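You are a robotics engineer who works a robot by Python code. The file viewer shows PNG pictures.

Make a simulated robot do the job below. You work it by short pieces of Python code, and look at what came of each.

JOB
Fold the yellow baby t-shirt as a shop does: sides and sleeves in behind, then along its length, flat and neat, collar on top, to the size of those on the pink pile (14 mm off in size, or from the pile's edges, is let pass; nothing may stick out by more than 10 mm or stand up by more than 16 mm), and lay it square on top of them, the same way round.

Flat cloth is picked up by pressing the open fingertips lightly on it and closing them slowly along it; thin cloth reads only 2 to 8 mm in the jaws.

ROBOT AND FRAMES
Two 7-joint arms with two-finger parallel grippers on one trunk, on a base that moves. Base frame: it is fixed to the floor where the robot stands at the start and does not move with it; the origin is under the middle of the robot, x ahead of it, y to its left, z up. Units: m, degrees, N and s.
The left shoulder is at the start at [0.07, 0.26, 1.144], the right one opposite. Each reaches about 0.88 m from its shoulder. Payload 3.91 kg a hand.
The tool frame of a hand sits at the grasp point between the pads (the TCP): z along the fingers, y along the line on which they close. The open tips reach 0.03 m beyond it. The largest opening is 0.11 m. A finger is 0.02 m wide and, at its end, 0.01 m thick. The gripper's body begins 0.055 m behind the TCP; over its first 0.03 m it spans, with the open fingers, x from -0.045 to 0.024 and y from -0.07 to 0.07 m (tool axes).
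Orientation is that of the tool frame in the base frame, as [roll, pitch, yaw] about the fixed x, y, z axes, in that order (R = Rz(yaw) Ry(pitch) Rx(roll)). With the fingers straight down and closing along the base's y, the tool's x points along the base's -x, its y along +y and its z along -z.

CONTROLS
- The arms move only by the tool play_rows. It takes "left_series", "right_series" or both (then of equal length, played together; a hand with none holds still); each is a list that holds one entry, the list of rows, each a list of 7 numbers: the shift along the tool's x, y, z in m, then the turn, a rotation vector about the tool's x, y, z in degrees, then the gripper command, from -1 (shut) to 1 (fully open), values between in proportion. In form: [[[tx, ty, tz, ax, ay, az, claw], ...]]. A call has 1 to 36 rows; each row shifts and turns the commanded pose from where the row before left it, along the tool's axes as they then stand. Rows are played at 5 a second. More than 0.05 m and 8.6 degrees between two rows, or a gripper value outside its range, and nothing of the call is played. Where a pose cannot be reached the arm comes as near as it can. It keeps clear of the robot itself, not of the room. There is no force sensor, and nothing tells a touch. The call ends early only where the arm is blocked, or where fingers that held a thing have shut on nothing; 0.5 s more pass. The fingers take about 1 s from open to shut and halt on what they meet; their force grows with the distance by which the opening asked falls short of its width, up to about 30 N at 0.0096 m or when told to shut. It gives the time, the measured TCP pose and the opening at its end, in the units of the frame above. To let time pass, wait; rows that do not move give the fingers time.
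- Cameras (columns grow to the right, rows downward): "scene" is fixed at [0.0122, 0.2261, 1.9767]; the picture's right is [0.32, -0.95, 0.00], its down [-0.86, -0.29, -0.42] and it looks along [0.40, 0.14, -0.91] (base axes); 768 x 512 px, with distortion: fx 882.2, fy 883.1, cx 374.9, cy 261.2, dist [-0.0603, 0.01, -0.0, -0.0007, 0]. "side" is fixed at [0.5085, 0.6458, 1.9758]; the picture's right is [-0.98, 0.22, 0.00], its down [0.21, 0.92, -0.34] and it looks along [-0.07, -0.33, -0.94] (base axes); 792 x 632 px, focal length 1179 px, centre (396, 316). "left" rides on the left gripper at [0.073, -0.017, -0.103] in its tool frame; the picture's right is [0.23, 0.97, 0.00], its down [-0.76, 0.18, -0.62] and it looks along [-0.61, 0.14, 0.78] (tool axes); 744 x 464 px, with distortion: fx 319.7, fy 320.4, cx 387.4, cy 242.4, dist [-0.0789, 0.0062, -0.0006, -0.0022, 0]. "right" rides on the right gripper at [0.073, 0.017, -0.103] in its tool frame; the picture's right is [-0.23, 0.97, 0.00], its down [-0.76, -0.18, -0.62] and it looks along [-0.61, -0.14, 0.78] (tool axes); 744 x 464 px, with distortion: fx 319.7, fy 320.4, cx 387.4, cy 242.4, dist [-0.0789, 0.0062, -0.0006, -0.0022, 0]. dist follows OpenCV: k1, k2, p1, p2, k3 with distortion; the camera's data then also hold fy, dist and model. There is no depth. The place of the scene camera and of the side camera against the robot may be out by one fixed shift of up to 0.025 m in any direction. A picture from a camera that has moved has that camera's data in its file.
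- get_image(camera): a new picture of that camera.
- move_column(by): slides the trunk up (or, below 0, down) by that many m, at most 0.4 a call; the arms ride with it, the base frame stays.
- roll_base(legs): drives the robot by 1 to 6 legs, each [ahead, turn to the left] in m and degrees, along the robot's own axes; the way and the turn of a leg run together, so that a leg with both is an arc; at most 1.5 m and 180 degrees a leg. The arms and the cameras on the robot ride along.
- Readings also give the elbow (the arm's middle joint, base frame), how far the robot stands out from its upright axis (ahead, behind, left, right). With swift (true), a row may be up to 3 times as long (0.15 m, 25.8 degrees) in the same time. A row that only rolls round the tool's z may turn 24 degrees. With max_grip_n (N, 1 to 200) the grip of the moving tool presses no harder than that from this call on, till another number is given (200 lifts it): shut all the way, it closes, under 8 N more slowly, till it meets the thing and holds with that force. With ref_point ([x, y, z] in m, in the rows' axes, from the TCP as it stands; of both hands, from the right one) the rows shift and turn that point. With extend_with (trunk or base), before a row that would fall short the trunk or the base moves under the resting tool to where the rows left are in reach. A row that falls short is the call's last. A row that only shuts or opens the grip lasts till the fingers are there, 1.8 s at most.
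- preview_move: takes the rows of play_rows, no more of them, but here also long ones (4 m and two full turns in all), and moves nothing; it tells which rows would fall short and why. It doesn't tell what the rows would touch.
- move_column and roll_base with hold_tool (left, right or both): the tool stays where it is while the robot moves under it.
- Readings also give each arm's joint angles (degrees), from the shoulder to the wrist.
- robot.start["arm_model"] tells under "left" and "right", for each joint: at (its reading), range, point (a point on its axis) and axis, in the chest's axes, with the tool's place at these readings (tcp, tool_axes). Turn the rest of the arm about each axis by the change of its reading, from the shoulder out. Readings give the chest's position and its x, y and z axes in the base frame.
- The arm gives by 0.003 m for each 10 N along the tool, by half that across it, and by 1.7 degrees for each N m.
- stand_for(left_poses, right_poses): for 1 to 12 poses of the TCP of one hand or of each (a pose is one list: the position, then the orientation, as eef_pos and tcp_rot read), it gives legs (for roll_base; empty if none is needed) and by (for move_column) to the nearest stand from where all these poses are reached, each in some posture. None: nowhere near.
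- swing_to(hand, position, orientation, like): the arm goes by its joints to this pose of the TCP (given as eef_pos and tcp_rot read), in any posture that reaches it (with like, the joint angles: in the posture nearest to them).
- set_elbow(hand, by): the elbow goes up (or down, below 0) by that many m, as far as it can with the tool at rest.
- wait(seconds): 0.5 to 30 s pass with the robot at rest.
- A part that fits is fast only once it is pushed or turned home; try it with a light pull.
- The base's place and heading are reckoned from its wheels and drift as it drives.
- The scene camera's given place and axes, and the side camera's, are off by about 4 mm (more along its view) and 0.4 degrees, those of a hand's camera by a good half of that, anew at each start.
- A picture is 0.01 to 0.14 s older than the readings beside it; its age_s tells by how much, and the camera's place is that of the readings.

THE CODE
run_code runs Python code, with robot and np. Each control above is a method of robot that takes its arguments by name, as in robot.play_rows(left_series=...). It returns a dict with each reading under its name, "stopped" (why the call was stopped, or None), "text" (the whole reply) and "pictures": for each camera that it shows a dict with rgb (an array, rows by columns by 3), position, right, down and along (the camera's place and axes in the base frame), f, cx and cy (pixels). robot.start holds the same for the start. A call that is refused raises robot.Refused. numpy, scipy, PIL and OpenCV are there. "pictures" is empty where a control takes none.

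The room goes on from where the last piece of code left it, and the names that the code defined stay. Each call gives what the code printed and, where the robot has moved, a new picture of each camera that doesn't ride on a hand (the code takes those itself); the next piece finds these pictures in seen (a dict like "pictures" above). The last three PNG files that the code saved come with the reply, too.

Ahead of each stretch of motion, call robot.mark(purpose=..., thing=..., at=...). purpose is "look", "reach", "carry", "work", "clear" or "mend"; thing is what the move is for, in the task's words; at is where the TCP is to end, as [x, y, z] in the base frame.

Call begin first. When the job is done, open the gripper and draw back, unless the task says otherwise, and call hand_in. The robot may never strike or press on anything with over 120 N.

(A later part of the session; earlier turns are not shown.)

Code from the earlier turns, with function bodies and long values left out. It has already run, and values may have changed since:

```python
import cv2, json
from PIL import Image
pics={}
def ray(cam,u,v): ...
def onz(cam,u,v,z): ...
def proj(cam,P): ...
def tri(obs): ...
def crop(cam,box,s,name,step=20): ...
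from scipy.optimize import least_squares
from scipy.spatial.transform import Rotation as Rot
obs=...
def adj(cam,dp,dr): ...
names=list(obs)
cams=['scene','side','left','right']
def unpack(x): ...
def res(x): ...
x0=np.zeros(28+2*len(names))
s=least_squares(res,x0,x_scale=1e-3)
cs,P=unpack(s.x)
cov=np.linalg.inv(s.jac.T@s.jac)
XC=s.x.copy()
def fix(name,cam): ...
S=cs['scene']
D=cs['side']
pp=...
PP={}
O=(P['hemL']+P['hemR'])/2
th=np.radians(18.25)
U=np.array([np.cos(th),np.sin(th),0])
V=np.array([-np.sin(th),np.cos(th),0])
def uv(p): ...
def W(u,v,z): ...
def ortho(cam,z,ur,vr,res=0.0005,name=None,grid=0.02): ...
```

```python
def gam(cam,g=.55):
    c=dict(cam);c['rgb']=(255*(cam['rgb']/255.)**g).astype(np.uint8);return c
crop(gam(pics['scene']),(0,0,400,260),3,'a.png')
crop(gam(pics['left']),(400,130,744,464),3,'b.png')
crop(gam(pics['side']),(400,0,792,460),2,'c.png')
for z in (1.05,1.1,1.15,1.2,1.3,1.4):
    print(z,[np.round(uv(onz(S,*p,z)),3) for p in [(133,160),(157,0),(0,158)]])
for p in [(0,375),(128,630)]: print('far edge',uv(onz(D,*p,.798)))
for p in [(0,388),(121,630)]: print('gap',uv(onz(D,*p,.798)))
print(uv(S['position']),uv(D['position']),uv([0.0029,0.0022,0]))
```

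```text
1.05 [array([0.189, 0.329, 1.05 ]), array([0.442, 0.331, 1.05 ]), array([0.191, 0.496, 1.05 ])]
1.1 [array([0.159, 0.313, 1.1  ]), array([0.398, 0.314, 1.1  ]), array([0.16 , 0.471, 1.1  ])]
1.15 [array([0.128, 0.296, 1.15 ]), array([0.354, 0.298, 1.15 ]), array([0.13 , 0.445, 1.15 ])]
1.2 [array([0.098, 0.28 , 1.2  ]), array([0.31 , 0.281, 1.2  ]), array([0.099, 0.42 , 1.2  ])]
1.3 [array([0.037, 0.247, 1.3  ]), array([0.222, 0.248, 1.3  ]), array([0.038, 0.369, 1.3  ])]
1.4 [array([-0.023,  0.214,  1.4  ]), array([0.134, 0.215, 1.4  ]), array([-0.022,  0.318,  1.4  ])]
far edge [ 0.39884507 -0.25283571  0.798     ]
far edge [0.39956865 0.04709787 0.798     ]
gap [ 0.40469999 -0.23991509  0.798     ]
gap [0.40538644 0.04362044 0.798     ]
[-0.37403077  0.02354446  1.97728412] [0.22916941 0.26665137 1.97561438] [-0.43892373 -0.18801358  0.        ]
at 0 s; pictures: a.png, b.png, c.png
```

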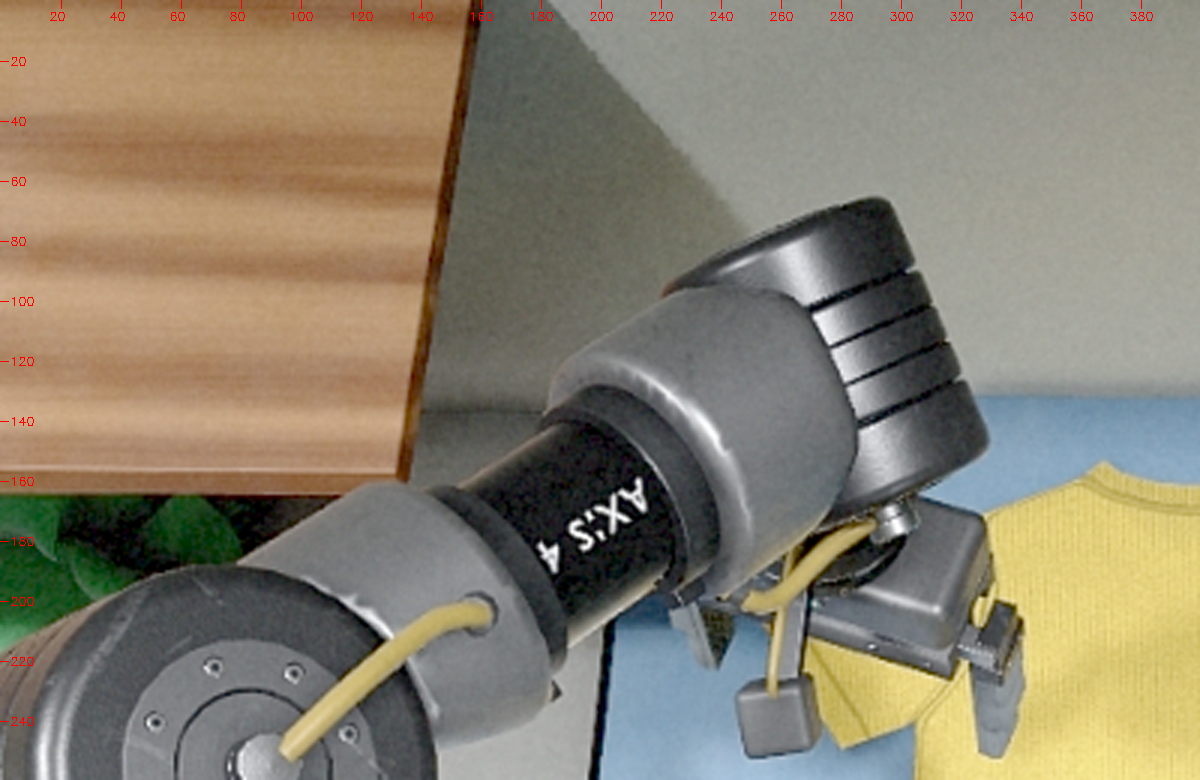

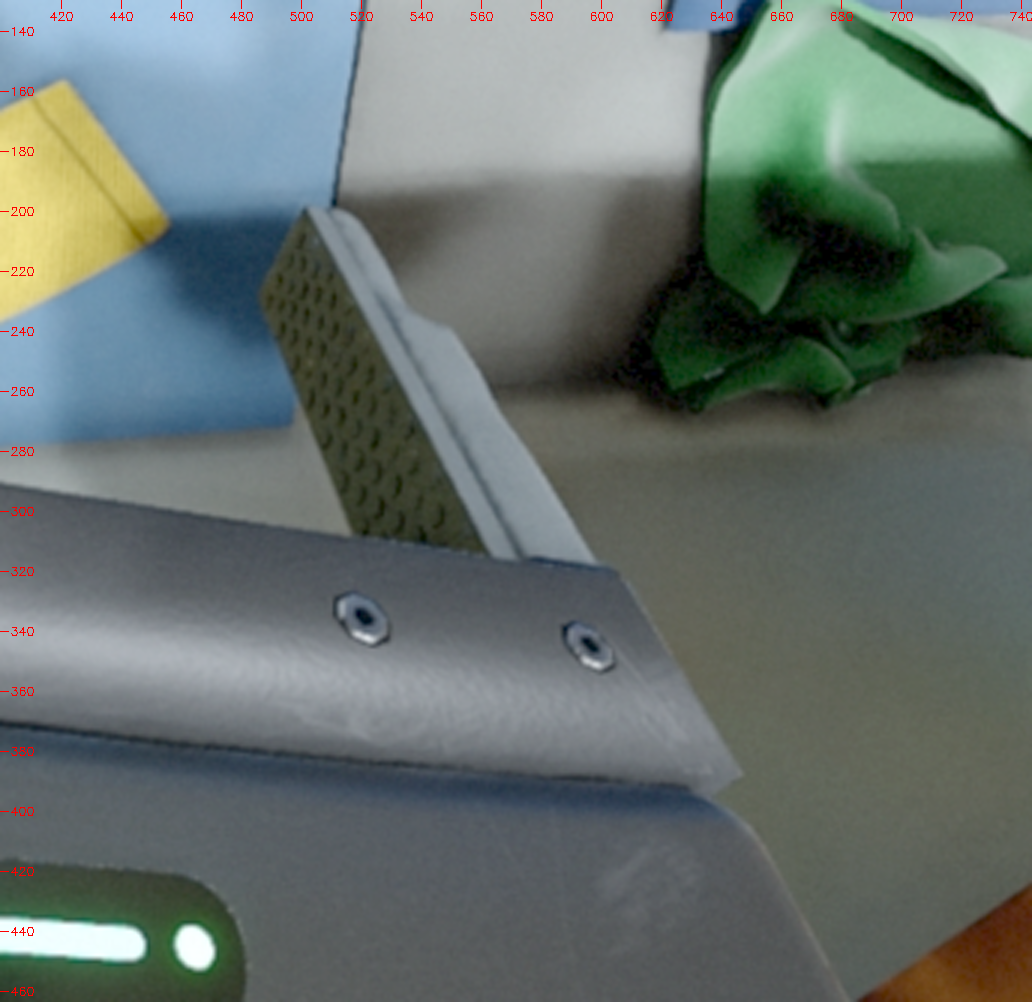

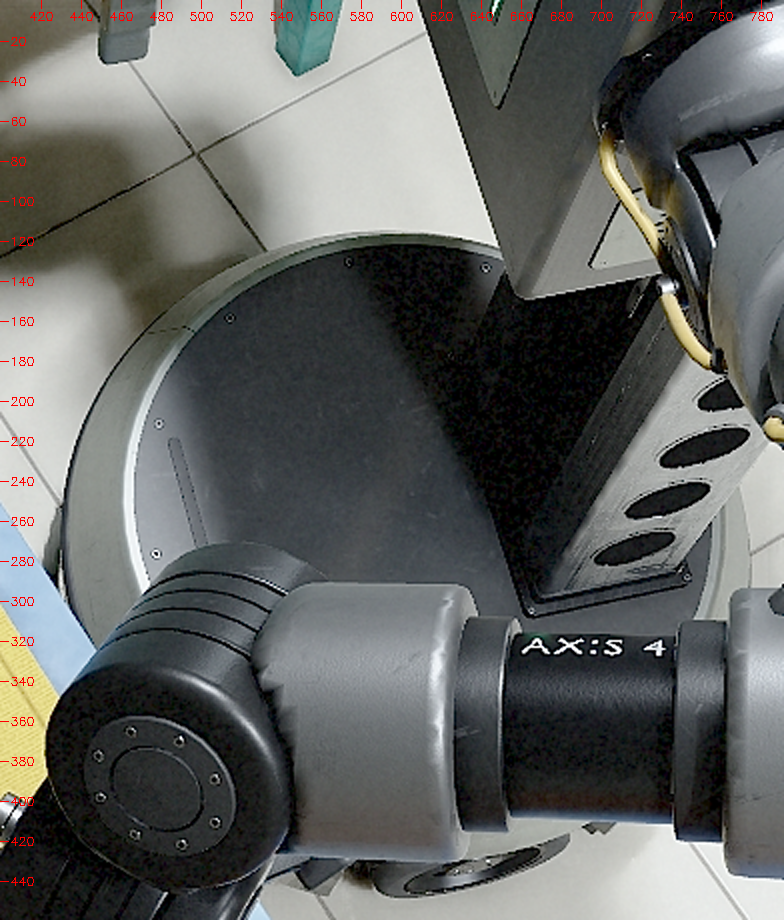

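```python
def onu(cam,px,py,u):
    o,w=ray(cam,px,py);t=(u-(o-O)@U)/(w@U);return o+t*w
for u in (.40,.41,.42): print(u,[np.round(uv(onu(cs['left'],*p,u)),3) for p in [(686,463),(743,425)]])
AM=robot.start['arm_model']
def fk(h,q,allp=False):
    m=AM[h];R=np.eye(3);t=np.zeros(3);pts=[];axs=[]
    for i in range(7):
        a=np.array(m['axis'][i]);a=a/np.linalg.norm(a);p=np.array(m['point'][i])
        pts.append(R@p+t);axs.append(R@a)
        Ri=Rot.from_rotvec(a*np.radians(q[i]-m['at'][i])).as_matrix()
        t=R@(p-Ri@p)+t;R=R@Ri
    Pt=R@np.array(m['tcp'])+t;Rt=R@np.array(m['tool_axes']).T
    return (Pt,Rt,np.array(pts),np.array(axs)) if allp else (Pt,Rt)
for h in('left','right'):
    Pt,Rt,pts,axs=fk(h,AM[h]['at'],True)
    print(h,np.round(np.linalg.norm(np.diff(pts,axis=0),axis=1),3), np.linalg.norm(pts[3]-pts[1]),np.linalg.norm(pts[5]-pts[3]))
    print([round(float(np.linalg.norm(fk(h,[*AM[h]['at'][:3],e,*AM[h]['at'][4:]],True)[2][5]-pts[1])),3) for e in (2,15,30,45,60,90,120,144)])
print(np.round(uv(robot.start['left_eef_pos']),3),np.round(uv(robot.start['right_eef_pos']),3))
# chest lower front corner seen by the side camera
for y in (.10,.125,.15): 
    o,w=ray(D,660,148);t=(y-o[1])/w[1];print(y,o+t*w)
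import inspect
print([a for a in dir(robot) if not a.startswith('_')])
```

```text
0.4 [array([0.4  , 0.412, 1.087]), array([0.4  , 0.499, 1.061])]
0.41 [array([0.41 , 0.419, 1.085]), array([0.41 , 0.509, 1.058])]
0.42 [array([0.42 , 0.426, 1.083]), array([0.42 , 0.518, 1.055])]
left [0.072 0.113 0.267 0.234 0.077 0.055] 0.3796755456965855 0.27857045787376666
[0.651, 0.653, 0.645, 0.626, 0.597, 0.512, 0.395, 0.287]
right [0.072 0.113 0.267 0.234 0.077 0.055] 0.3796549749443565 0.270619234349667
[0.642, 0.644, 0.636, 0.618, 0.59, 0.507, 0.393, 0.289]
[0.103 0.137 1.064] [-0.133 -0.256  1.142]
0.1 [0.07070823 0.1        0.80056544]
0.125 [0.09023515 0.125      0.85464364]
0.15 [0.10976207 0.15       0.90872184]
['Refused', 'start']
at 0 s; pictures: none, as the robot has not moved
```

```python
Zup=np.array([0,0,1.])
def ori(phi,leanU=0,leanV=0):
    # phi: direction of tool +x (camera side) in the shirt frame; lean: hand body leans toward +U / +V (deg)
    a=np.radians(phi);x=np.cos(a)*U+np.sin(a)*V;z=-Zup;R=np.stack([x,np.cross(z,x),z],1)
    rv=np.radians(leanU)*V-np.radians(leanV)*U
    return Rot.from_rotvec(rv).as_matrix()@R
def tip2tcp(tip,R): return tip-0.03*R[:,2]
def chest(bu,bv,hd,z=1.144):
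    return W(bu,bv,z),Rot.from_euler('z',np.radians(hd)+th).as_matrix()
def ik(h,q0,Pw,Rw,ch,it=60,wq=None):
    C,Rc=ch;Pt=Rc.T@(Pw-C);Rt=Rc.T@Rw;q=np.array(q0,float);lo,hi=np.array(AM[h]['range']).T
    for k in range(it):
        p,R,pts,axs=fk(h,q,True)
        e=np.r_[Pt-p,0.3*Rot.from_matrix(Rt@R.T).as_rotvec()]
        if np.linalg.norm(e)<2e-4:break
        J=np.vstack([np.cross(axs,p-pts).T,0.3*axs.T])
        m=np.minimum(q-lo,hi-q);w=np.clip(m/25,0.03,1)
        Jw=J*w
        dq=w*(Jw.T@np.linalg.solve(Jw@Jw.T+1e-4*np.eye(6),e))
        dq*=min(1,0.15/np.abs(dq).max())
        q=np.clip(q+np.degrees(dq),lo,hi)
    return q,np.linalg.norm(e),[uv(C+Rc@x) for x in pts]
def follow(h,q,poses,ch,show=True):
    C,Rc=ch;p,R=fk(h,q);p=C+Rc@p;R=Rc@R;worst=0
    for nm,Pw,Rw in poses:
        rv=Rot.from_matrix(Rw@R.T).as_rotvec()
        for s_ in np.linspace(0,1,7)[1:]:
            q,e,pts=ik(h,q,p+(Pw-p)*s_,Rot.from_rotvec(rv*s_).as_matrix()@R,ch);worst=max(worst,e)
        p,R=Pw,Rw
        if show: print(h[0],nm,np.round(q).astype(int),'err',round(e*1000,1),'elbow',np.round(pts[3],2),'ext',round(np.linalg.norm(pts[5]-pts[1]),3))
    return q,worst
def ps(nm,u,v,z,phi,lu=0,lv=0):
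    R=ori(phi,lu,lv);return nm,tip2tcp(W(u,v,z),R),R
zt=.799
Lp=[ps('R0',.015,-.122,zt,180),ps('R1',.015,-.04,zt+.01,180,0,25),ps('L0',.256,.205,zt,180),ps('L1',.256,-.04,zt+.01,180,0,-25),ps('H0',.01,.053,zt,90,0,5),ps('H1',.32,.053,zt+.015,90,0,5),ps('F0',.19,.053,zt,90,0,5),ps('F1',.22,.053,zt+.28,90,0,5)]
Rp=[ps('R0',.256,-.205,zt,180),ps('R1',.256,.04,zt+.01,180,0,25),ps('L0',.015,.122,zt,180),ps('L1',.015,.04,zt+.01,180,0,-25),ps('H0',.01,-.053,zt,270,0,-5),ps('H1',.32,-.053,zt+.015,270,0,-5),ps('F0',.19,-.053,zt,270,0,-5),ps('F1',.22,-.053,zt+.28,270,0,-5)]
for b in [(-.30,-.14,17),(-.27,-.12,14)]:
    print(b);ch=chest(*b)
    follow('left',AM['left']['at'],Lp,ch);follow('right',AM['right']['at'],Rp,ch)
```

```text
(-0.3, -0.14, 17)
l R0 [-66 147  60 137 -41  -9 172] err 274.0 elbow [-0.07  0.4   1.26] ext 0.317
l R1 [-66 147  51 137 -26  -7 172] err 140.8 elbow [-0.07  0.4   1.26] ext 0.319
l L0 [-66 147  50  94 -48  12 143] err 163.1 elbow [-0.07  0.4   1.26] ext 0.506
l L1 [-66 147  67 113 -66  -3 172] err 377.8 elbow [-0.07  0.39  1.27] ext 0.423
l H0 [-66 147  54 137 -46  -7  85] err 122.3 elbow [-0.07  0.4   1.26] ext 0.316
l H1 [-66 147  58  96 -44  11  64] err 269.7 elbow [-0.07  0.4   1.26] ext 0.5
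l F0 [-66 147  56 112 -45   5  71] err 192.6 elbow [-0.07  0.4   1.26] ext 0.435
l F1 [-64 147  91  99 -81  25  67] err 165.6 elbow [-0.07  0.39  1.29] ext 0.469
r R0 [ 113   18 -145  106  -40   10 -172] err 0.2 elbow [ 0.2  -0.36  1.27] ext 0.461
r R1 [ 103  -23 -147   55  -62   45 -172] err 73.1 elbow [ 0.12 -0.11  1.19] ext 0.609
r L0 [  86  -23  -96   79  -84   -2 -150] err 10.8 elbow [ 0.11 -0.1   1.12] ext 0.53
r L1 [  73    1  -85  121  -84  -30 -139] err 0.0 elbow [ 0.18 -0.24  1.04] ext 0.384
r H0 [  94  -16 -107  144  -84  -22 -172] err 94.5 elbow [ 0.14 -0.14  1.16] ext 0.293
r H1 [ 102   -3 -123  134  -84  -39 -172] err 288.6 elbow [ 0.18 -0.21  1.2 ] ext 0.332
r F0 [  99   -7 -117  141  -84  -33 -172] err 205.3 elbow [ 0.18 -0.19  1.19] ext 0.307
r F1 [ 120   11  -78  142  -84   10 -172] err 265.7 elbow [ 0.17 -0.31  1.34] ext 0.3
(-0.27, -0.12, 14)
l R0 [-66 147  57 140 -37 -13 172] err 275.4 elbow [-0.01  0.4   1.26] ext 0.3
l R1 [-66 147  48 142 -23 -13 172] err 137.4 elbow [-0.01  0.41  1.26] ext 0.292
l L0 [-66 147  49  99 -49  10 148] err 125.5 elbow [-0.01  0.41  1.26] ext 0.484
l L1 [-66 147  67 115 -67  -2 172] err 353.1 elbow [-0.01  0.4   1.27] ext 0.415
l H0 [-66 147  53 143 -46 -11  92] err 120.1 elbow [-0.01  0.4   1.26] ext 0.287
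l H1 [-66 147  58 100 -45  10  68] err 234.7 elbow [-0.01  0.4   1.26] ext 0.484
l F0 [-66 147  56 117 -45   3  77] err 168.8 elbow [-0.01  0.4   1.26] ext 0.411
l F1 [-61 147  89 105 -79  28  74] err 137.0 elbow [-0.02  0.4   1.3 ] ext 0.449
r R0 [ 111   20 -138  110  -46    6 -172] err 0.1 elbow [ 0.22 -0.38  1.25] ext 0.441
r R1 [ 103  -23 -138   60  -68   38 -172] err 68.0 elbow [ 0.15 -0.11  1.2 ] ext 0.593
r L0 [  86  -23  -96   86  -84   -4 -145] err 24.8 elbow [ 0.14 -0.1   1.12] ext 0.508
r L1 [  75   -3  -89  126  -84  -31 -133] err 0.0 elbow [ 0.2  -0.22  1.04] ext 0.366
r H0 [  94  -20 -107  144  -84  -21 -172] err 80.9 elbow [ 0.16 -0.12  1.16] ext 0.293
r H1 [ 102   -6 -123  137  -84  -39 -172] err 273.7 elbow [ 0.2 -0.2  1.2] ext 0.321
r F0 [  99  -10 -116  143  -84  -32 -172] err 189.9 elbow [ 0.19 -0.18  1.19] ext 0.297
r F1 [ 119    9  -74  144  -84   13 -172] err 251.3 elbow [ 0.18 -0.3   1.34] ext 0.293
at 0 s; pictures: none, as the robot has not moved
```

```python
def rodr(a,t):
    K=np.array([[0,-a[2],a[1]],[a[2],0,-a[0]],[-a[1],a[0],0]])
    return np.eye(3)+np.sin(t)[:,None,None]*K+(1-np.cos(t))[:,None,None]*(K@K)
def fkb(h,Q):
    m=AM[h];n=len(Q);R=np.tile(np.eye(3),(n,1,1));t=np.zeros((n,3));pts=[];axs=[]
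    for i in range(7):
        a=np.array(m['axis'][i]);a=a/np.linalg.norm(a);p=np.array(m['point'][i])
        pts.append(R@p+t);axs.append(R@a)
        Ri=rodr(a,np.radians(Q[:,i]-m['at'][i]))
        t=np.einsum('nij,nj->ni',R,p-Ri@p)+t;R=R@Ri
    return R@np.array(m['tcp'])+t,R@np.array(m['tool_axes']).T,np.stack(pts,1),np.stack(axs,1)
def ikb(h,Q,Pw,Rw,ch,it=50,center=0.0):
    C,Rc=ch;Pt=Rc.T@(Pw-C);Rt=Rc.T@Rw;Q=np.array(Q,float);lo,hi=np.array(AM[h]['range']).T
    for k in range(it):
        p,R,pts,axs=fkb(h,Q)
        e=np.c_[Pt-p,0.3*Rot.from_matrix(Rt@R.transpose(0,2,1)).as_rotvec()]
        J=np.concatenate([np.cross(axs,p[:,None]-pts),0.3*axs],2).transpose(0,2,1)
        Ji=J.transpose(0,2,1)@np.linalg.inv(J@J.transpose(0,2,1)+2e-4*np.eye(6))
        dq=np.einsum('nij,nj->ni',Ji,e)
        if center and k<it-6:
            g=np.exp(-(Q-lo)/12)-np.exp(-(hi-Q)/12)
            dq+=center*np.einsum('nij,nj->ni',np.eye(7)-Ji@J,g)
        dq*=np.minimum(1,0.3/np.abs(dq).max(1))[:,None]
        Q=np.clip(Q+np.degrees(dq),lo,hi)
    p,R,pts,axs=fkb(h,Q)
    e=np.linalg.norm(np.c_[Pt-p,0.3*Rot.from_matrix(Rt@R.transpose(0,2,1)).as_rotvec()],axis=1)
    return Q,e,np.minimum(Q-lo,hi-Q).min(1),(C+pts@Rc.T-O)@np.stack([U,V,Zup],1)
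rng=np.random.default_rng(0)
def sols(h,pose,ch,n=200,k=3,center=.3):
    lo,hi=np.array(AM[h]['range']).T
    Q,e,m,pts=ikb(h,rng.uniform(lo,hi,(n,7)),pose[1],pose[2],ch,60,center)
    out=[]
    for i in np.argsort(-m):
        if e[i]<.002 and all(np.abs(Q[i]-o[0]).max()>40 for o in out): out.append((Q[i],m[i],pts[i,3]))
        if len(out)>=k:break
    return out
ch=chest(-.33,-.15,15)
for h,pl in(('left',Lp),('right',Rp)):
    for p in pl:
        print(h[0],p[0],' | '.join(f"{np.round(q).astype(int)} m{m:.0f} el{np.round(el,2)}" for q,m,el in sols(h,p,ch,k=2)))
```

```text
l R0 [ 104  -17 -115  110  -58    3 -161] m6 el[0.04 0.08 1.22]
l R1 
l L0 [  96    8 -125   55  -65   24  126] m19 el[0.03 0.25 1.17] | [  97  -21  128   56   63   25 -143] m2 el[0.05 0.1  1.17]
l L1 
l H0 [ 100   16 -117  127  -59   -6   92] m17 el[0.01 0.29 1.2 ]
l H1 [ 69 -14   4  23 -52 -94 -41] m9 el[0.04 0.12 1.04] | [  59  -18   -2   44  -11 -104  -78] m5 el[0.01 0.09 0.99]
l F0 [ 100    6 -120   83  -57   15   64] m27 el[0.03 0.23 1.19]
l F1 [ 131   -2 -128   70  -62   54   58] m19 el[-0.03  0.16  1.38]
r R0 [  95   25 -109   91  -73    4  171] m1 el[ 0.18 -0.42  1.16]
r R1 
r L0 
r L1 [  93    0 -108  116  -53  -21 -144] m23 el[ 0.16 -0.25  1.15]
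r H0 [ 101   -4 -114  120  -59   -6  136] m19 el[ 0.15 -0.23  1.2 ]
r H1 [  97   -1 -122   53  -62   26   75] m22 el[ 0.16 -0.25  1.17] | [  49  -15   -6   66   -1 -114  -59] m1 el[ 0.06 -0.21  0.93]
r F0 [ 100    5 -119   91  -57    9  102] m27 el[ 0.17 -0.29  1.2 ]
r F1 [ 133    2 -123   82  -60   47   96] m24 el[ 0.08 -0.3   1.39]
at 0 s; pictures: none, as the robot has not moved
```

```python
import time
def ps2(nm,u,v,z,phi,lu=0,lv=0): return (nm,u,v,z,phi,lu,lv)
def pathmargin(h,keys,ch,n=40,sub=2,Q0=None,verbose=False):
    lo,hi=np.array(AM[h]['range']).T
    k0=ps(*keys[0])
    if Q0 is None:
        Q=np.array([100,10,-115,90,-55,10,0.])+rng.normal(0,1,(n,7))*np.array([15,15,20,20,20,20,90]);Q=np.clip(Q,lo,hi)
    else: Q=np.atleast_2d(Q0)
    Q,e,m,pts=ikb(h,Q,k0[1],k0[2],ch,30,.3)
    ok=np.argsort(-(m-e*2000))[:4];Q=Q[ok];M=(m-e*2000)[ok];log=[(keys[0][0],Q.copy(),M.copy(),pts[ok])]
    for a,b in zip(keys[:-1],keys[1:]):
        for s_ in np.linspace(0,1,sub+1)[1:]:
            k=ps('',*(np.array(a[1:])*(1-s_)+np.array(b[1:])*s_))
            Q,e,m,pts=ikb(h,Q,k[1],k[2],ch,14,.3)
            M=np.minimum(M,m-e*2000)
        log.append((b[0],Q.copy(),m-e*2000,pts))
    i=np.argmax(M)
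    if verbose:
        for nm,Qs,ms,pts in log: print(h[0],nm,np.round(Qs[i]).astype(int),'m%.0f'%ms[i],'elbow',np.round(pts[i,3],2),'j5',np.round(pts[i,4],2))
    return M[i],log[0][1][i],Q[i]
def plan(pl,pr):
    Lk=[('R0',.015,-.122,zt,pl,0,0),('R1',.015,-.04,zt+.01,pl,0,20),('L0',.256,.205,zt,pl,0,0),('L1',.256,-.04,zt+.01,pl,0,-8),('H0',.012,.053,zt,90,0,4),('H1',.355,.053,zt+.015,90,-28,4),('F0',.2,.053,zt,90,-20,4),('F1',.23,.053,zt+.28,90,0,4)]
    Rk=[('R0',.256,-.205,zt,pr,0,0),('R1',.256,.04,zt+.01,pr,0,8),('L0',.015,.122,zt,pr,0,0),('L1',.015,.04,zt+.01,pr,0,-20),('H0',.012,-.053,zt,270,0,-4),('H1',.355,-.053,zt+.015,270,-28,-4),('F0',.2,-.053,zt,270,-20,-4),('F1',.23,-.053,zt+.28,270,0,-4)]
    return Lk,Rk
t0=time.time()
for bu,bv in [(-.33,-.15),(-.30,-.14),(-.33,-.10),(-.36,-.10),(-.33,-.05)]:
    for hd in (8,13,18,23):
        if bv>-.11: hd-=6
        ch=chest(bu,bv,hd)
        a=plan(0,360);b=plan(180,180)
        print(bu,bv,hd,'cam to wall L %.0f R %.0f'%(pathmargin('left',a[0],ch)[0],pathmargin('right',a[1],ch)[0]),'| cam to robot L %.0f R %.0f'%(pathmargin('left',b[0],ch)[0],pathmargin('right',b[1],ch)[0]))
print(time.time()-t0)
```

```text
-0.33 -0.15 8 cam to wall L 10 R -327 | cam to robot L -1115 R -312
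-0.33 -0.15 13 cam to wall L 1 R -181 | cam to robot L -1113 R -377
-0.33 -0.15 18 cam to wall L -187 R -49 | cam to robot L -1116 R -445
-0.33 -0.15 23 cam to wall L -336 R 3 | cam to robot L -963 R -840
-0.3 -0.14 8 cam to wall L 5 R -270 | cam to robot L -1069 R -398
-0.3 -0.14 13 cam to wall L 4 R -150 | cam to robot L -1075 R -832
-0.3 -0.14 18 cam to wall L -88 R -52 | cam to robot L -1074 R -798
-0.3 -0.14 23 cam to wall L -257 R 2 | cam to robot L -1091 R -777
-0.33 -0.1 2 cam to wall L 8 R -297 | cam to robot L -1058 R -290
-0.33 -0.1 7 cam to wall L 4 R -187 | cam to robot L -1067 R -357
-0.33 -0.1 12 cam to wall L -129 R -38 | cam to robot L -1072 R -426
-0.33 -0.1 17 cam to wall L -294 R 3 | cam to robot L -1076 R -492
-0.36 -0.1 2 cam to wall L 8 R -434 | cam to robot L -1107 R -310
-0.36 -0.1 7 cam to wall L -60 R -292 | cam to robot L -1108 R -278
-0.36 -0.1 12 cam to wall L -191 R -122 | cam to robot L -1105 R -347
-0.36 -0.1 17 cam to wall L -320 R 5 | cam to robot L -930 R -410
-0.33 -0.05 2 cam to wall L 4 R -196 | cam to robot L -1019 R -332
-0.33 -0.05 7 cam to wall L -125 R 0 | cam to robot L -1034 R -395
-0.33 -0.05 12 cam to wall L -290 R 5 | cam to robot L -1041 R -458
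-0.33 -0.05 17 cam to wall L -407 R 6 | cam to robot L -420 R -521
5.492775201797485
at 0 s; pictures: none, as the robot has not moved
```

```python
def phases(pl=0,pr=360):
    return {
 'Ra':([('R0',.015,-.122,zt,pl,0,0),('R1',.015,-.04,zt+.01,pl,0,20)],[('R0',.256,-.205,zt,pr,0,0),('R1',.256,.04,zt+.01,pr,0,8)]),
 'Rb':([('R0',.256,-.205,zt,pl,0,0),('R1',.256,.04,zt+.01,pl,0,20)],[('R0',.015,-.122,zt,pr,0,0),('R1',.015,-.04,zt+.01,pr,0,8)]),
 'La':([('L0',.256,.205,zt,pl,0,0),('L1',.256,-.04,zt+.01,pl,0,-8)],[('L0',.015,.122,zt,pr,0,0),('L1',.015,.04,zt+.01,pr,0,-20)]),
 'Lb':([('L0',.015,.122,zt,pl,0,0),('L1',.015,.04,zt+.01,pl,0,-20)],[('L0',.256,.205,zt,pr,0,0),('L1',.256,.04,zt+.01,pr,0,-20)]),
 'H':([('H0',.012,.053,zt,90,0,4),('H1',.355,.053,zt+.015,90,-28,4),('F0',.2,.053,zt,90,-20,4),('F1',.23,.053,zt+.28,90,0,4)],[('H0',.012,-.053,zt,270,0,-4),('H1',.355,-.053,zt+.015,270,-28,-4),('F0',.2,-.053,zt,270,-20,-4),('F1',.23,-.053,zt+.28,270,0,-4)])}
PH=phases()
for bu,bv in [(-.33,-.15),(-.29,-.14),(-.33,-.10),(-.30,-.05)]:
    for hd in (-5,0,5,10,15,20,25,30,35):
        ch=chest(bu,bv,hd)
        print(bu,bv,hd,' '.join('%s %4.0f/%4.0f'%(k,pathmargin('left',v[0],ch,n=20)[0],pathmargin('right',v[1],ch,n=20)[0]) for k,v in PH.items()))
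```

```text
-0.33 -0.15 -5 Ra    1/-571 Rb   13/-154 La   18/-517 Lb  -19/-727 H  -19/-153
-0.33 -0.15 0 Ra    6/-516 Rb    4/ -74 La   17/-428 Lb    3/-621 H    3/   0
-0.33 -0.15 5 Ra   10/-405 Rb -130/   0 La   15/-330 Lb    8/-531 H    8/   8
-0.33 -0.15 10 Ra   12/-272 Rb -293/   4 La    7/-223 Lb   13/-452 H   13/  15
-0.33 -0.15 15 Ra    8/-119 Rb -426/   9 La  -72/-114 Lb   12/-403 H   18/  19
-0.33 -0.15 20 Ra    4/   3 Rb -524/  11 La -252/  -5 Lb    8/-237 H   10/  20
-0.33 -0.15 25 Ra   -8/  13 Rb -641/   6 La -372/   5 Lb    4/-402 H    2/  15
-0.33 -0.15 30 Ra  -81/  17 Rb -747/   2 La -462/  11 Lb    0/-318 H -102/  11
-0.33 -0.15 35 Ra -159/  17 Rb -834/ -44 La -561/  13 Lb  -56/-111 H -325/   6
-0.29 -0.14 -5 Ra  -91/-542 Rb   15/-147 La   19/-483 Lb -150/-747 H -141/  -3
-0.29 -0.14 0 Ra  -14/-437 Rb    7/ -78 La   18/-400 Lb  -77/-626 H  -63/   5
-0.29 -0.14 5 Ra    4/-344 Rb  -32/ -14 La   17/-310 Lb   -1/-533 H    1/   8
-0.29 -0.14 10 Ra    8/-199 Rb -209/   3 La   10/-217 Lb    5/-456 H    5/  12
-0.29 -0.14 15 Ra    5/  -8 Rb -351/   7 La    3/-121 Lb    9/-410 H   10/  15
-0.29 -0.14 20 Ra    1/   9 Rb -468/   5 La -119/ -26 Lb    6/-384 H   15/  14
-0.29 -0.14 25 Ra  -34/  17 Rb -577/   1 La -278/   3 Lb    2/-214 H    9/  10
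-0.29 -0.14 30 Ra  -97/  18 Rb -672/ -63 La -410/   9 Lb  -11/ -26 H    1/   5
-0.29 -0.14 35 Ra -162/  17 Rb -756/-139 La -525/   8 Lb  -59/   9 H -113/   1
-0.33 -0.1 -5 Ra    5/-459 Rb    3/ -35 La   17/-362 Lb   -7/-633 H    1/   1
-0.33 -0.1 0 Ra    9/-345 Rb -148/   2 La   16/-269 Lb    4/-541 H    6/   9
-0.33 -0.1 5 Ra   10/-226 Rb -307/   6 La    8/-171 Lb    8/-462 H   10/  17
-0.33 -0.1 10 Ra    5/-120 Rb -417/  10 La  -47/ -71 Lb    9/-405 H   15/  20
-0.33 -0.1 15 Ra    1/   5 Rb -518/   8 La -233/   1 Lb    5/-376 H   14/  16
-0.33 -0.1 20 Ra  -55/  15 Rb -605/   3 La -375/   6 Lb    2/-342 H    5/  11
-0.33 -0.1 25 Ra -132/  17 Rb -708/ -18 La -472/  11 Lb  -31/-154 H  -50/   7
-0.33 -0.1 30 Ra -210/  17 Rb -847/ -95 La -571/   8 Lb  -91/   5 H -228/   2
-0.33 -0.1 35 Ra -288/  16 Rb -925/-173 La -628/   4 Lb -158/  17 H -398/ -36
-0.3 -0.05 -5 Ra    5/-329 Rb  -92/   3 La   18/-222 Lb  -68/-616 H    0/  13
-0.3 -0.05 0 Ra    5/-178 Rb -264/   6 La   11/-140 Lb    1/-513 H    5/  16
-0.3 -0.05 5 Ra    1/   0 Rb -400/   6 La    3/ -58 Lb    5/-401 H    9/  13
-0.3 -0.05 10 Ra  -45/   9 Rb -519/   1 La -123/   1 Lb    2/-289 H   13/   8
-0.3 -0.05 15 Ra -114/  17 Rb -626/ -51 La -282/   5 Lb  -19/-190 H   13/   4
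-0.3 -0.05 20 Ra -185/  18 Rb -722/-127 La -414/   6 Lb  -68/   1 H    5/  -0
-0.3 -0.05 25 Ra -258/  18 Rb -808/-205 La -529/   1 Lb -124/  11 H  -47/ -73
-0.3 -0.05 30 Ra -329/  15 Rb -888/-286 La -630/ -49 Lb -186/  20 H -184/-150
-0.3 -0.05 35 Ra -399/  12 Rb -956/-371 La -721/-126 Lb -250/  23 H -349/-228
at 0 s; pictures: none, as the robot has not moved
```

```python
def phases(lu=-20,lv=0,pl=0,pr=360):
    return {
 'Ra':([('R0',.015,-.122,zt,pl,0,0),('R1',.015,-.04,zt+.01,pl,0,20)],[('R0',.256,-.205,zt,pr,0,0),('R1',.256,.037,zt+.01,pr,lu,lv)]),
 'La':([('L0',.256,.205,zt,pl,0,0),('L1',.256,-.037,zt+.01,pl,lu,-lv)],[('L0',.015,.122,zt,pr,0,0),('L1',.015,.04,zt+.01,pr,0,-20)]),
 'H':([('H0',.012,.053,zt,90,0,4),('H1',.355,.053,zt+.015,90,-28,4),('F0',.2,.053,zt,90,-20,4),('F1',.23,.053,zt+.28,90,0,4)],[('H0',.012,-.053,zt,270,0,-4),('H1',.355,-.053,zt+.015,270,-28,-4),('F0',.2,-.053,zt,270,-20,-4),('F1',.23,-.053,zt+.28,270,0,-4)])}
PH=phases(-15,0)
for z in (1.144,1.05):
  for bu,bv in [(-.31,-.15),(-.27,-.14),(-.31,-.10),(-.27,-.10)]:
    for hd in (8,12,15,18,21,24,27):
        ch=chest(bu,bv,hd,z)
        print(z,bu,bv,hd,' '.join('%s %4.0f/%4.0f'%(k,pathmargin('left',v[0],ch,n=20)[0],pathmargin('right',v[1],ch,n=20)[0]) for k,v in PH.items()))
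```

```text
1.144 -0.31 -0.15 8 Ra    9/ -19 La   22/-275 H    7/  11
1.144 -0.31 -0.15 12 Ra    9/   5 La   21/-193 H   11/  14
1.144 -0.31 -0.15 15 Ra    7/   9 La   17/-130 H   14/  16
1.144 -0.31 -0.15 18 Ra    5/  13 La   13/ -67 H   16/  19
1.144 -0.31 -0.15 21 Ra    3/  17 La    9/  -6 H   13/  17
1.144 -0.31 -0.15 24 Ra    0/  20 La    5/   3 H    8/  14
1.144 -0.31 -0.15 27 Ra  -34/  20 La    1/   6 H    3/  11
1.144 -0.27 -0.14 8 Ra    3/   2 La   23/-270 H   -3/   8
1.144 -0.27 -0.14 12 Ra    6/   7 La   21/-198 H    3/  11
1.144 -0.27 -0.14 15 Ra    4/  10 La   17/-143 H    6/  12
1.144 -0.27 -0.14 18 Ra    2/  14 La   14/ -88 H    9/  14
1.144 -0.27 -0.14 21 Ra    1/  17 La   11/ -35 H   11/  11
1.144 -0.27 -0.14 24 Ra  -31/  20 La    7/   1 H   14/   9
1.144 -0.27 -0.14 27 Ra  -63/  20 La    4/   4 H   10/   6
1.144 -0.31 -0.1 8 Ra    6/   8 La   18/-125 H    9/  17
1.144 -0.31 -0.1 12 Ra    3/  13 La   13/ -50 H   13/  16
1.144 -0.31 -0.1 15 Ra    1/  17 La   10/   0 H   16/  13
1.144 -0.31 -0.1 18 Ra  -29/  20 La    6/   3 H   13/  11
1.144 -0.31 -0.1 21 Ra  -72/  20 La    2/   6 H    8/   8
1.144 -0.31 -0.1 24 Ra -105/  20 La  -44/   9 H    3/   6
1.144 -0.31 -0.1 27 Ra -157/  19 La -139/   9 H  -38/   3
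1.144 -0.27 -0.1 8 Ra    3/   8 La   19/-162 H    2/  12
1.144 -0.27 -0.1 12 Ra    1/  13 La   15/ -96 H    6/  11
1.144 -0.27 -0.1 15 Ra  -21/  16 La   12/ -48 H    8/   9
1.144 -0.27 -0.1 18 Ra  -48/  19 La    8/  -1 H   11/   7
1.144 -0.27 -0.1 21 Ra  -86/  20 La    5/   2 H   13/   4
1.144 -0.27 -0.1 24 Ra -122/  20 La    2/   5 H   11/   2
1.144 -0.27 -0.1 27 Ra -158/  19 La  -38/   6 H    6/  -9
1.05 -0.31 -0.15 8 Ra    4/ -10 La   19/-241 H    2/   9
1.05 -0.31 -0.15 12 Ra    8/   5 La   19/-153 H    6/  15
1.05 -0.31 -0.15 15 Ra   10/   9 La   17/-103 H    8/  18
1.05 -0.31 -0.15 18 Ra    7/  13 La   13/ -42 H    5/  15
1.05 -0.31 -0.15 21 Ra    5/  17 La    9/   1 H    3/  12
1.05 -0.31 -0.15 24 Ra    2/  19 La    6/   4 H    1/   9
1.05 -0.31 -0.15 27 Ra    0/  18 La    2/   7 H  -15/   7
1.05 -0.27 -0.14 8 Ra  -50/   2 La   20/-234 H  -99/  11
1.05 -0.27 -0.14 12 Ra    1/   7 La   20/-165 H  -30/  14
1.05 -0.27 -0.14 15 Ra    4/  11 La   18/-112 H    1/  12
1.05 -0.27 -0.14 18 Ra    5/  14 La   14/ -60 H    4/   9
1.05 -0.27 -0.14 21 Ra    3/  18 La   11/  -6 H    7/   7
1.05 -0.27 -0.14 24 Ra    1/  20 La    8/   2 H    8/   4
1.05 -0.27 -0.14 27 Ra  -24/  18 La    4/   5 H    4/   2
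1.05 -0.31 -0.1 8 Ra    8/   8 La   19/ -97 H    5/  15
1.05 -0.31 -0.1 12 Ra    5/  13 La   14/ -24 H    8/  11
1.05 -0.31 -0.1 15 Ra    3/  17 La   10/   2 H   10/   9
1.05 -0.31 -0.1 18 Ra    0/  20 La    6/   5 H    6/   6
1.05 -0.31 -0.1 21 Ra  -37/  19 La    2/   7 H    2/   3
1.05 -0.31 -0.1 24 Ra  -71/  17 La  -33/   7 H  -14/   1
1.05 -0.31 -0.1 27 Ra -120/  15 La -121/   4 H  -69/ -39
1.05 -0.27 -0.1 8 Ra    0/   8 La   20/-129 H  -54/  10
1.05 -0.27 -0.1 12 Ra    3/  13 La   15/ -64 H    1/   7
1.05 -0.27 -0.1 15 Ra    1/  16 La   12/ -16 H    3/   4
1.05 -0.27 -0.1 18 Ra  -13/  20 La    9/   2 H    6/   2
1.05 -0.27 -0.1 21 Ra  -47/  19 La    6/   4 H    9/ -12
1.05 -0.27 -0.1 24 Ra  -82/  18 La    2/   3 H    5/ -57
1.05 -0.27 -0.1 27 Ra -118/  16 La  -26/   0 H    1/-103
at 0 s; pictures: none, as the robot has not moved
```

```python
def phases(lu=-15):
    return {
 'Ra':([('R0',.016,-.124,zt,0,0,0),('R1',.016,-.04,zt+.01,0,0,20)],[('R0',.256,-.205,zt,360,0,0),('R1',.256,.037,zt+.01,360,lu,0)]),
 'La':([('L0',.256,.205,zt,0,0,0),('L1',.256,-.037,zt+.01,0,lu,0)],[('L0',.016,.124,zt,360,0,0),('L1',.016,.04,zt+.01,360,0,-20)]),
 'H':([('H0',.012,.053,zt,90,0,4),('H1',.355,.053,zt+.015,90,-28,4),('F0',.2,.053,zt,90,-20,4),('F1',.23,.053,zt+.28,90,0,4)],[('H0',.012,-.053,zt,270,0,-4),('H1',.355,-.053,zt+.015,270,-28,-4),('F0',.2,-.053,zt,270,-20,-4),('F1',.23,-.053,zt+.28,270,0,-4)])}
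PH=phases()
for bu,bv in [(-.33,-.15),(-.35,-.15),(-.34,-.17),(-.32,-.18),(-.33,-.13)]:
    for hd in np.array([-3,-1.5,0,1.5,3])+np.degrees(np.arctan2(-bv,.016-bu)):
        ch=chest(bu,bv,hd)
        print(bu,bv,round(hd,1),' '.join('%s %4.0f/%4.0f'%(k,pathmargin('left',v[0],ch,n=20)[0],pathmargin('right',v[1],ch,n=20)[0]) for k,v in PH.items()))
ch=chest(-.33,-.15,22.5)
for k,v in PH.items():
    pathmargin('left',v[0],ch,verbose=True);pathmargin('right',v[1],ch,verbose=True)
qs=sols('left',ps('',.016,-.11,zt+.12,0),ch);print(qs)
Q=np.linspace(AM['left']['at'],qs[0][0],9);p,R,pts,axs=fkb('left',Q)
for i in range(9): print(np.round(uv(ch[0]+ch[1]@p[i]),2),'wrist',np.round(uv(ch[0]+ch[1]@pts[i,5]),2),'elbow',np.round(uv(ch[0]+ch[1]@pts[i,3]),2))
```

```text
-0.33 -0.15 20.4 Ra    3/  17 La    8/   0 H    9/  19
-0.33 -0.15 21.9 Ra    2/  19 La    6/   2 H    7/  18
-0.33 -0.15 23.4 Ra    1/  20 La    4/   3 H    4/  17
-0.33 -0.15 24.9 Ra   -8/  20 La    1/   5 H    2/  15
-0.33 -0.15 26.4 Ra  -33/  20 La  -56/   7 H   -6/  14
-0.35 -0.15 19.3 Ra    4/  15 La    7/  -7 H    7/  19
-0.35 -0.15 20.8 Ra    3/  17 La    2/   1 H    5/  19
-0.35 -0.15 22.3 Ra    1/  19 La  -60/   3 H    2/  19
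-0.35 -0.15 23.8 Ra    0/  20 La -139/   5 H    0/  19
-0.35 -0.15 25.3 Ra  -21/  20 La -209/   7 H  -21/  17
-0.34 -0.17 22.5 Ra    4/  16 La    1/  -0 H    5/  20
-0.34 -0.17 24.0 Ra    3/  19 La  -76/   2 H    3/  19
-0.34 -0.17 25.5 Ra    1/  19 La -154/   4 H    1/  19
-0.34 -0.17 27.0 Ra    0/  20 La -223/   5 H  -15/  18
-0.34 -0.17 28.5 Ra  -20/  20 La -229/   7 H  -52/  17
-0.32 -0.18 25.2 Ra    3/  18 La    6/   1 H    6/  19
-0.32 -0.18 26.7 Ra    2/  19 La  -11/   2 H    3/  18
-0.32 -0.18 28.2 Ra    1/  19 La  -94/   4 H    1/  17
-0.32 -0.18 29.7 Ra   -7/  19 La -169/   6 H  -17/  16
-0.32 -0.18 31.2 Ra  -27/  19 La -236/   7 H  -53/  14
-0.33 -0.13 17.6 Ra    4/  16 La    9/  -3 H   12/  19
-0.33 -0.13 19.1 Ra    1/  18 La    7/   1 H   10/  17
-0.33 -0.13 20.6 Ra    0/  20 La    5/   3 H    7/  16
-0.33 -0.13 22.1 Ra  -12/  20 La    3/   4 H    5/  14
-0.33 -0.13 23.6 Ra  -40/  20 La    0/   6 H    2/  13
l R0 [  98  -21 -109  101  -67    3   10] m2 elbow [0.01 0.09 1.18] j5 [ 0.01 -0.12  1.1 ]
l R1 [  95    7 -110  117  -51   -2   -5] m27 elbow [-0.02  0.28  1.17] j5 [0.02 0.06 1.09]
r R0 [ 103   33 -123  102  -62    5    0] m22 elbow [ 0.21 -0.41  1.2 ] j5 [ 0.25 -0.2   1.1 ]
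r R1 [ 100   -3 -121   76  -64    3   13] m20 elbow [ 0.16 -0.18  1.19] j5 [0.18 0.04 1.1 ]
l L0 [  93   -9 -135   35  -63   38  -61] m12 elbow [0.01 0.19 1.14] j5 [0.23 0.16 1.08]
l L1 [  94  -18 -112   60  -63    3  -32] m5 elbow [0.01 0.12 1.16] j5 [ 0.18 -0.04  1.1 ]
r L0 [  98  -21 -112   82  -66   11   36] m2 elbow [ 0.09 -0.09  1.18] j5 [0.   0.12 1.1 ]
r L1 [  97    2 -111  120  -54  -19   45] m24 elbow [ 0.18 -0.21  1.18] j5 [ 0.03 -0.04  1.09]
l H0 [ 101    7 -117  119  -59   -2   86] m25 elbow [-0.03  0.28  1.2 ] j5 [0.01 0.07 1.1 ]
l H1 [  91  -10 -116   49  -47    2   43] m13 elbow [0.01 0.17 1.14] j5 [0.21 0.07 1.08]
l F0 [  94    4 -110   91  -58  -13   63] m26 elbow [-0.01  0.26  1.16] j5 [0.11 0.08 1.08]
l F1 [ 128  -17 -136   51  -61   66   50] m6 elbow [-0.04  0.11  1.35] j5 [0.18 0.03 1.33]
r H0 [ 101    2 -115  126  -61   -9  143] m18 elbow [ 0.17 -0.2   1.2 ] j5 [ 0.02 -0.06  1.1 ]
r H1 [ 100   13 -122   85  -59  -17   95] m25 elbow [ 0.2  -0.28  1.19] j5 [ 0.24 -0.07  1.08]
r F0 [ 102    8 -122  110  -65  -18  122] m19 elbow [ 0.19 -0.25  1.21] j5 [ 0.12 -0.06  1.08]
r F1 [ 134   12 -123   88  -64   43   98] m20 elbow [ 0.12 -0.3   1.39] j5 [ 0.18 -0.08  1.35]
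[(array([ 120.48689354,  -17.05618202, -104.5413874 ,  108.70596485,
        -58.0352745 ,   20.1069177 ,   15.22576828]), np.float64(5.943817981223244), array([-0.02673344,  0.10583023,  1.31644154]))]
[-0.13  0.45  1.06] wrist [-0.13  0.45  1.25] elbow [-0.37  0.41  1.39]
[-0.17  0.48  1.02] wrist [-0.22  0.51  1.2 ] elbow [-0.47  0.45  1.3 ]
[-0.15  0.44  0.96] wrist [-0.23  0.52  1.11] elbow [-0.49  0.47  1.18]
[-0.07  0.36  0.92] wrist [-0.16  0.48  1.04] elbow [-0.43  0.48  1.08]
[0.02 0.24 0.94] wrist [-0.05  0.39  1.03] elbow [-0.31  0.47  1.03]
[0.06 0.09 0.98] wrist [0.04 0.26 1.07] elbow [-0.18  0.43  1.05]
[ 0.06 -0.03  1.  ] wrist [0.07 0.11 1.13] elbow [-0.07  0.35  1.13]
[ 0.03 -0.11  0.99] wrist [ 0.05 -0.02  1.16] elbow [-0.02  0.24  1.23]
[ 0.02 -0.11  0.95] wrist [ 0.02 -0.11  1.14] elbow [-0.03  0.11  1.32]
at 0 s; pictures: none, as the robot has not moved
```

```python
PH=phases()
for d in (.13,.146,.16):
  for hd in (21.5,23,24.5):
    bu,bv=-.4389+d*np.cos(np.radians(hd)),-.188+d*np.sin(np.radians(hd))
    ch=chest(bu,bv,hd);s1=' '.join('%s %4.0f/%4.0f'%(k,pathmargin('left',v[0],ch,n=20)[0],pathmargin('right',v[1],ch,n=20)[0]) for k,v in PH.items())
    ch=chest(bu,bv,13);s2=' '.join('%s %4.0f/%4.0f'%(k,pathmargin('left',v[0],ch,n=20)[0],pathmargin('right',v[1],ch,n=20)[0]) for k,v in PH.items() if k!='La')
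    print(d,hd,round(bu,3),round(bv,3),s1,'|| 13:',s2)
ch=chest(-.3045,-.1275,24.2)
for tgt in [(.22,.16,zt+.13),(.245,.195,zt+.08)]:
    qs=sols('left',ps('',*tgt,0),ch);print(qs)
    Q=np.linspace(AM['left']['at'],qs[0][0],11);p,R,pts,axs=fkb('left',Q)
    for i in range(11): print(np.round(uv(ch[0]+ch[1]@p[i]),2),'cam',np.round(uv(ch[0]+ch[1]@(p[i]+R[i]@[.08,-.017,-.1])),2),'wrist',np.round(uv(ch[0]+ch[1]@pts[i,5]),2),'elbow',np.round(uv(ch[0]+ch[1]@pts[i,3]),2))
```

```text
0.13 21.5 -0.318 -0.14 Ra    1/  19 La    6/   2 H    9/  15 || 13: Ra    7/   8 H   14/  17
0.13 23 -0.319 -0.137 Ra  -15/  20 La    4/   4 H    6/  14 || 13: Ra    7/   9 H   14/  17
0.13 24.5 -0.321 -0.134 Ra  -43/  20 La    1/   6 H    3/  12 || 13: Ra    7/   9 H   14/  18
0.146 21.5 -0.303 -0.134 Ra    0/  20 La    7/   2 H   12/  13 || 13: Ra    7/   9 H   11/  16
0.146 23 -0.305 -0.131 Ra  -29/  20 La    4/   4 H    9/  11 || 13: Ra    6/  10 H   11/  16
0.146 24.5 -0.306 -0.127 Ra  -59/  20 La    2/   6 H    5/   9 || 13: Ra    5/  10 H   12/  17
0.16 21.5 -0.29 -0.129 Ra  -21/  20 La    7/   1 H   14/  11 || 13: Ra    5/  10 H    9/  15
0.16 23 -0.292 -0.125 Ra  -47/  20 La    5/   3 H   11/   9 || 13: Ra    4/  10 H    9/  15
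0.16 24.5 -0.293 -0.122 Ra  -71/  20 La    2/   5 H    8/   7 || 13: Ra    4/  11 H   10/  16
[(array([ 114.01245075,   -2.82241363, -123.75281073,   71.39183694,
        -63.85876963,   33.54122458,  -39.38515924]), np.float64(20.14123036597492), array([-0.00886633,  0.24177455,  1.28163996]))]
[-0.12  0.48  1.06] cam [-0.19  0.43  1.16] wrist [-0.12  0.48  1.25] elbow [-0.36  0.43  1.39]
[-0.17  0.52  1.04] cam [-0.26  0.49  1.13] wrist [-0.2   0.55  1.22] elbow [-0.44  0.45  1.33]
[-0.19  0.53  0.98] cam [-0.29  0.52  1.05] wrist [-0.25  0.58  1.15] elbow [-0.48  0.48  1.25]
[-0.16  0.51  0.91] cam [-0.28  0.53  0.96] wrist [-0.24  0.59  1.06] elbow [-0.48  0.49  1.16]
[-0.1   0.46  0.86] cam [-0.21  0.51  0.88] wrist [-0.18  0.57  0.99] elbow [-0.43  0.5   1.08]
[-0.02  0.38  0.84] cam [-0.11  0.47  0.84] wrist [-0.09  0.52  0.95] elbow [-0.35  0.5   1.04]
[0.05 0.3  0.84] cam [-0.    0.42  0.83] wrist [0.01 0.46 0.94] elbow [-0.25  0.49  1.03]
[0.11 0.23 0.85] cam [0.1  0.36 0.85] wrist [0.1  0.38 0.97] elbow [-0.15  0.46  1.06]
[0.15 0.18 0.87] cam [0.19 0.3  0.91] wrist [0.16 0.3  1.02] elbow [-0.08  0.4   1.13]
[0.18 0.16 0.9 ] cam [0.26 0.23 0.98] wrist [0.2  0.22 1.08] elbow [-0.03  0.33  1.2 ]
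[0.22 0.16 0.96] cam [0.3  0.18 1.06] wrist [0.22 0.16 1.15] elbow [-0.01  0.24  1.28]
[(array([ 106.39082373,   -3.98160502, -126.8126009 ,   59.5379244 ,
        -64.14668949,   32.8287754 ,  -48.4442737 ]), np.float64(19.01839497571585), array([0.00722124, 0.24171916, 1.23230448]))]
[-0.12  0.48  1.06] cam [-0.19  0.43  1.16] wrist [-0.12  0.48  1.25] elbow [-0.36  0.43  1.39]
[-0.17  0.53  1.03] cam [-0.26  0.5   1.12] wrist [-0.2   0.55  1.22] elbow [-0.44  0.46  1.33]
[-0.19  0.54  0.97] cam [-0.3   0.53  1.04] wrist [-0.25  0.6   1.14] elbow [-0.48  0.48  1.25]
[-0.17  0.52  0.89] cam [-0.29  0.54  0.95] wrist [-0.25  0.6   1.04] elbow [-0.48  0.49  1.16]
[-0.12  0.47  0.83] cam [-0.23  0.52  0.86] wrist [-0.2   0.58  0.96] elbow [-0.43  0.5   1.08]
[-0.04  0.4   0.79] cam [-0.14  0.49  0.8 ] wrist [-0.11  0.54  0.9 ] elbow [-0.35  0.5   1.03]
[0.03 0.32 0.78] cam [-0.03  0.44  0.77] wrist [-0.01  0.47  0.89] elbow [-0.26  0.48  1.01]
[0.1  0.26 0.78] cam [0.09 0.38 0.79] wrist [0.08 0.4  0.91] elbow [-0.16  0.45  1.03]
[0.15 0.21 0.8 ] cam [0.19 0.33 0.84] wrist [0.16 0.33 0.95] elbow [-0.07  0.4   1.09]
[0.19 0.19 0.84] cam [0.27 0.27 0.91] wrist [0.21 0.26 1.02] elbow [-0.02  0.33  1.16]
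[0.24 0.19 0.91] cam [0.33 0.21 1.01] wrist [0.25 0.2  1.1 ] elbow [0.01 0.24 1.23]
at 0 s; pictures: none, as the robot has not moved
```

```python
ch=chest(-.305,-.131,23)
def shelfd(p):
    p=np.atleast_2d(p);d=np.stack([np.maximum(.145-p[:,0],0),np.maximum(.305-p[:,1],0),np.maximum(np.maximum(1.10-p[:,2],p[:,2]-1.12),0)],1);return np.linalg.norm(d,axis=1).min()
M3=np.stack([U,V,Zup],1)
def swingcheck(h,q0,q1,ch):
    Q=np.linspace(q0,q1,25);p,R,pts,axs=fkb(h,Q)
    f=lambda x:(ch[0]+x@ch[1].T-O)@M3
    T=f(p);cam=f(p+R@np.array([.08,-.017,-.1]));tip=f(p+R[:,:,2]*.03)
    d=T[-1]-T[0];d/=np.linalg.norm(d);dev=np.linalg.norm((T-T[0])-np.outer((T-T[0])@d,d),axis=1).max()
    allp=np.vstack([T,cam,f(pts[:,5]),f(pts[:,4]),f(pts[:,3]),f((pts[:,3]+pts[:,4])/2),f((p+pts[:,5])/2)])
    return dict(sink=round(min(T[0,2],T[-1,2])-T[:,2].min(),3),dev=round(dev,3),low=round(min(cam[:,2].min(),tip[:,2].min()),3),shelf=round(shelfd(allp),3))
for tgt in [(.02,.1,.9),(.02,.1,.94),(.06,.1,.92),(.06,.05,.92),(.1,.05,.92),(.1,.1,.92),(.06,.1,1.0),(.06,.1,1.1)]:
  for lu in (0,-20):
    k=ps('',*tgt,0,lu);q=sols('left',k,ch)[0][0]
    print(tgt,lu,np.round(q).astype(int),swingcheck('left',AM['left']['at'],q,ch))
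```

```text
(0.02, 0.1, 0.9) 0 [ 118    9 -115  127  -58   11    2] {'sink': np.float64(0.029), 'dev': np.float64(0.125), 'low': np.float64(0.88), 'shelf': np.float64(0.147)}
(0.02, 0.1, 0.9) -20 [ 124    4 -122  143  -52  -18   17] {'sink': np.float64(0.034), 'dev': np.float64(0.128), 'low': np.float64(0.872), 'shelf': np.float64(0.191)}
(0.02, 0.1, 0.94) 0 [ 122   11 -110  127  -61   17    2] {'sink': np.float64(0.046), 'dev': np.float64(0.115), 'low': np.float64(0.904), 'shelf': np.float64(0.139)}
(0.02, 0.1, 0.94) -20 [ 130    8 -117  143  -53  -10   16] {'sink': np.float64(0.045), 'dev': np.float64(0.115), 'low': np.float64(0.901), 'shelf': np.float64(0.173)}
(0.06, 0.1, 0.92) 0 [ 121    8 -116  118  -57   17   -5] {'sink': np.float64(0.045), 'dev': np.float64(0.127), 'low': np.float64(0.886), 'shelf': np.float64(0.116)}
(0.06, 0.1, 0.92) -20 [ 124    8 -118  135  -54  -11    9] {'sink': np.float64(0.047), 'dev': np.float64(0.13), 'low': np.float64(0.879), 'shelf': np.float64(0.164)}
(0.06, 0.05, 0.92) 0 [ 121    1 -113  116  -57   18    1] {'sink': np.float64(0.04), 'dev': np.float64(0.124), 'low': np.float64(0.891), 'shelf': np.float64(0.11)}
(0.06, 0.05, 0.92) -20 [ 127   -2 -118  133  -51   -9   16] {'sink': np.float64(0.037), 'dev': np.float64(0.123), 'low': np.float64(0.89), 'shelf': np.float64(0.154)}
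(0.1, 0.05, 0.92) 0 [ 119   -1 -114  107  -59   21   -6] {'sink': np.float64(0.052), 'dev': np.float64(0.136), 'low': np.float64(0.879), 'shelf': np.float64(0.09)}
(0.1, 0.05, 0.92) -20 [ 120    1 -113  124  -57   -6    8] {'sink': np.float64(0.052), 'dev': np.float64(0.137), 'low': np.float64(0.875), 'shelf': np.float64(0.135)}
(0.1, 0.1, 0.92) 0 [ 120    5 -118  109  -57   21  -11] {'sink': np.float64(0.055), 'dev': np.float64(0.137), 'low': np.float64(0.876), 'shelf': np.float64(0.092)}
(0.1, 0.1, 0.92) -20 [ 119    9 -114  126  -59   -8    1] {'sink': np.float64(0.057), 'dev': np.float64(0.141), 'low': np.float64(0.869), 'shelf': np.float64(0.142)}
(0.06, 0.1, 1.0) 0 [ 131    9 -114  117  -56   29   -6] {'sink': np.float64(0.081), 'dev': np.float64(0.107), 'low': np.float64(0.93), 'shelf': np.float64(0.104)}
(0.06, 0.1, 1.0) -20 [ 134   12 -112  134  -54    4    7] {'sink': np.float64(0.076), 'dev': np.float64(0.104), 'low': np.float64(0.93), 'shelf': np.float64(0.114)}
(0.06, 0.1, 1.1) 0 [ 143   10 -114  109  -58   45  -12] {'sink': np.float64(0.076), 'dev': np.float64(0.091), 'low': np.float64(0.969), 'shelf': np.float64(0.058)}
(0.06, 0.1, 1.1) -20 [ 143   17 -105  126  -59   21    1] {'sink': np.float64(0.066), 'dev': np.float64(0.08), 'low': np.float64(0.977), 'shelf': np.float64(0.084)}
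at 0 s; pictures: none, as the robot has not moved
```

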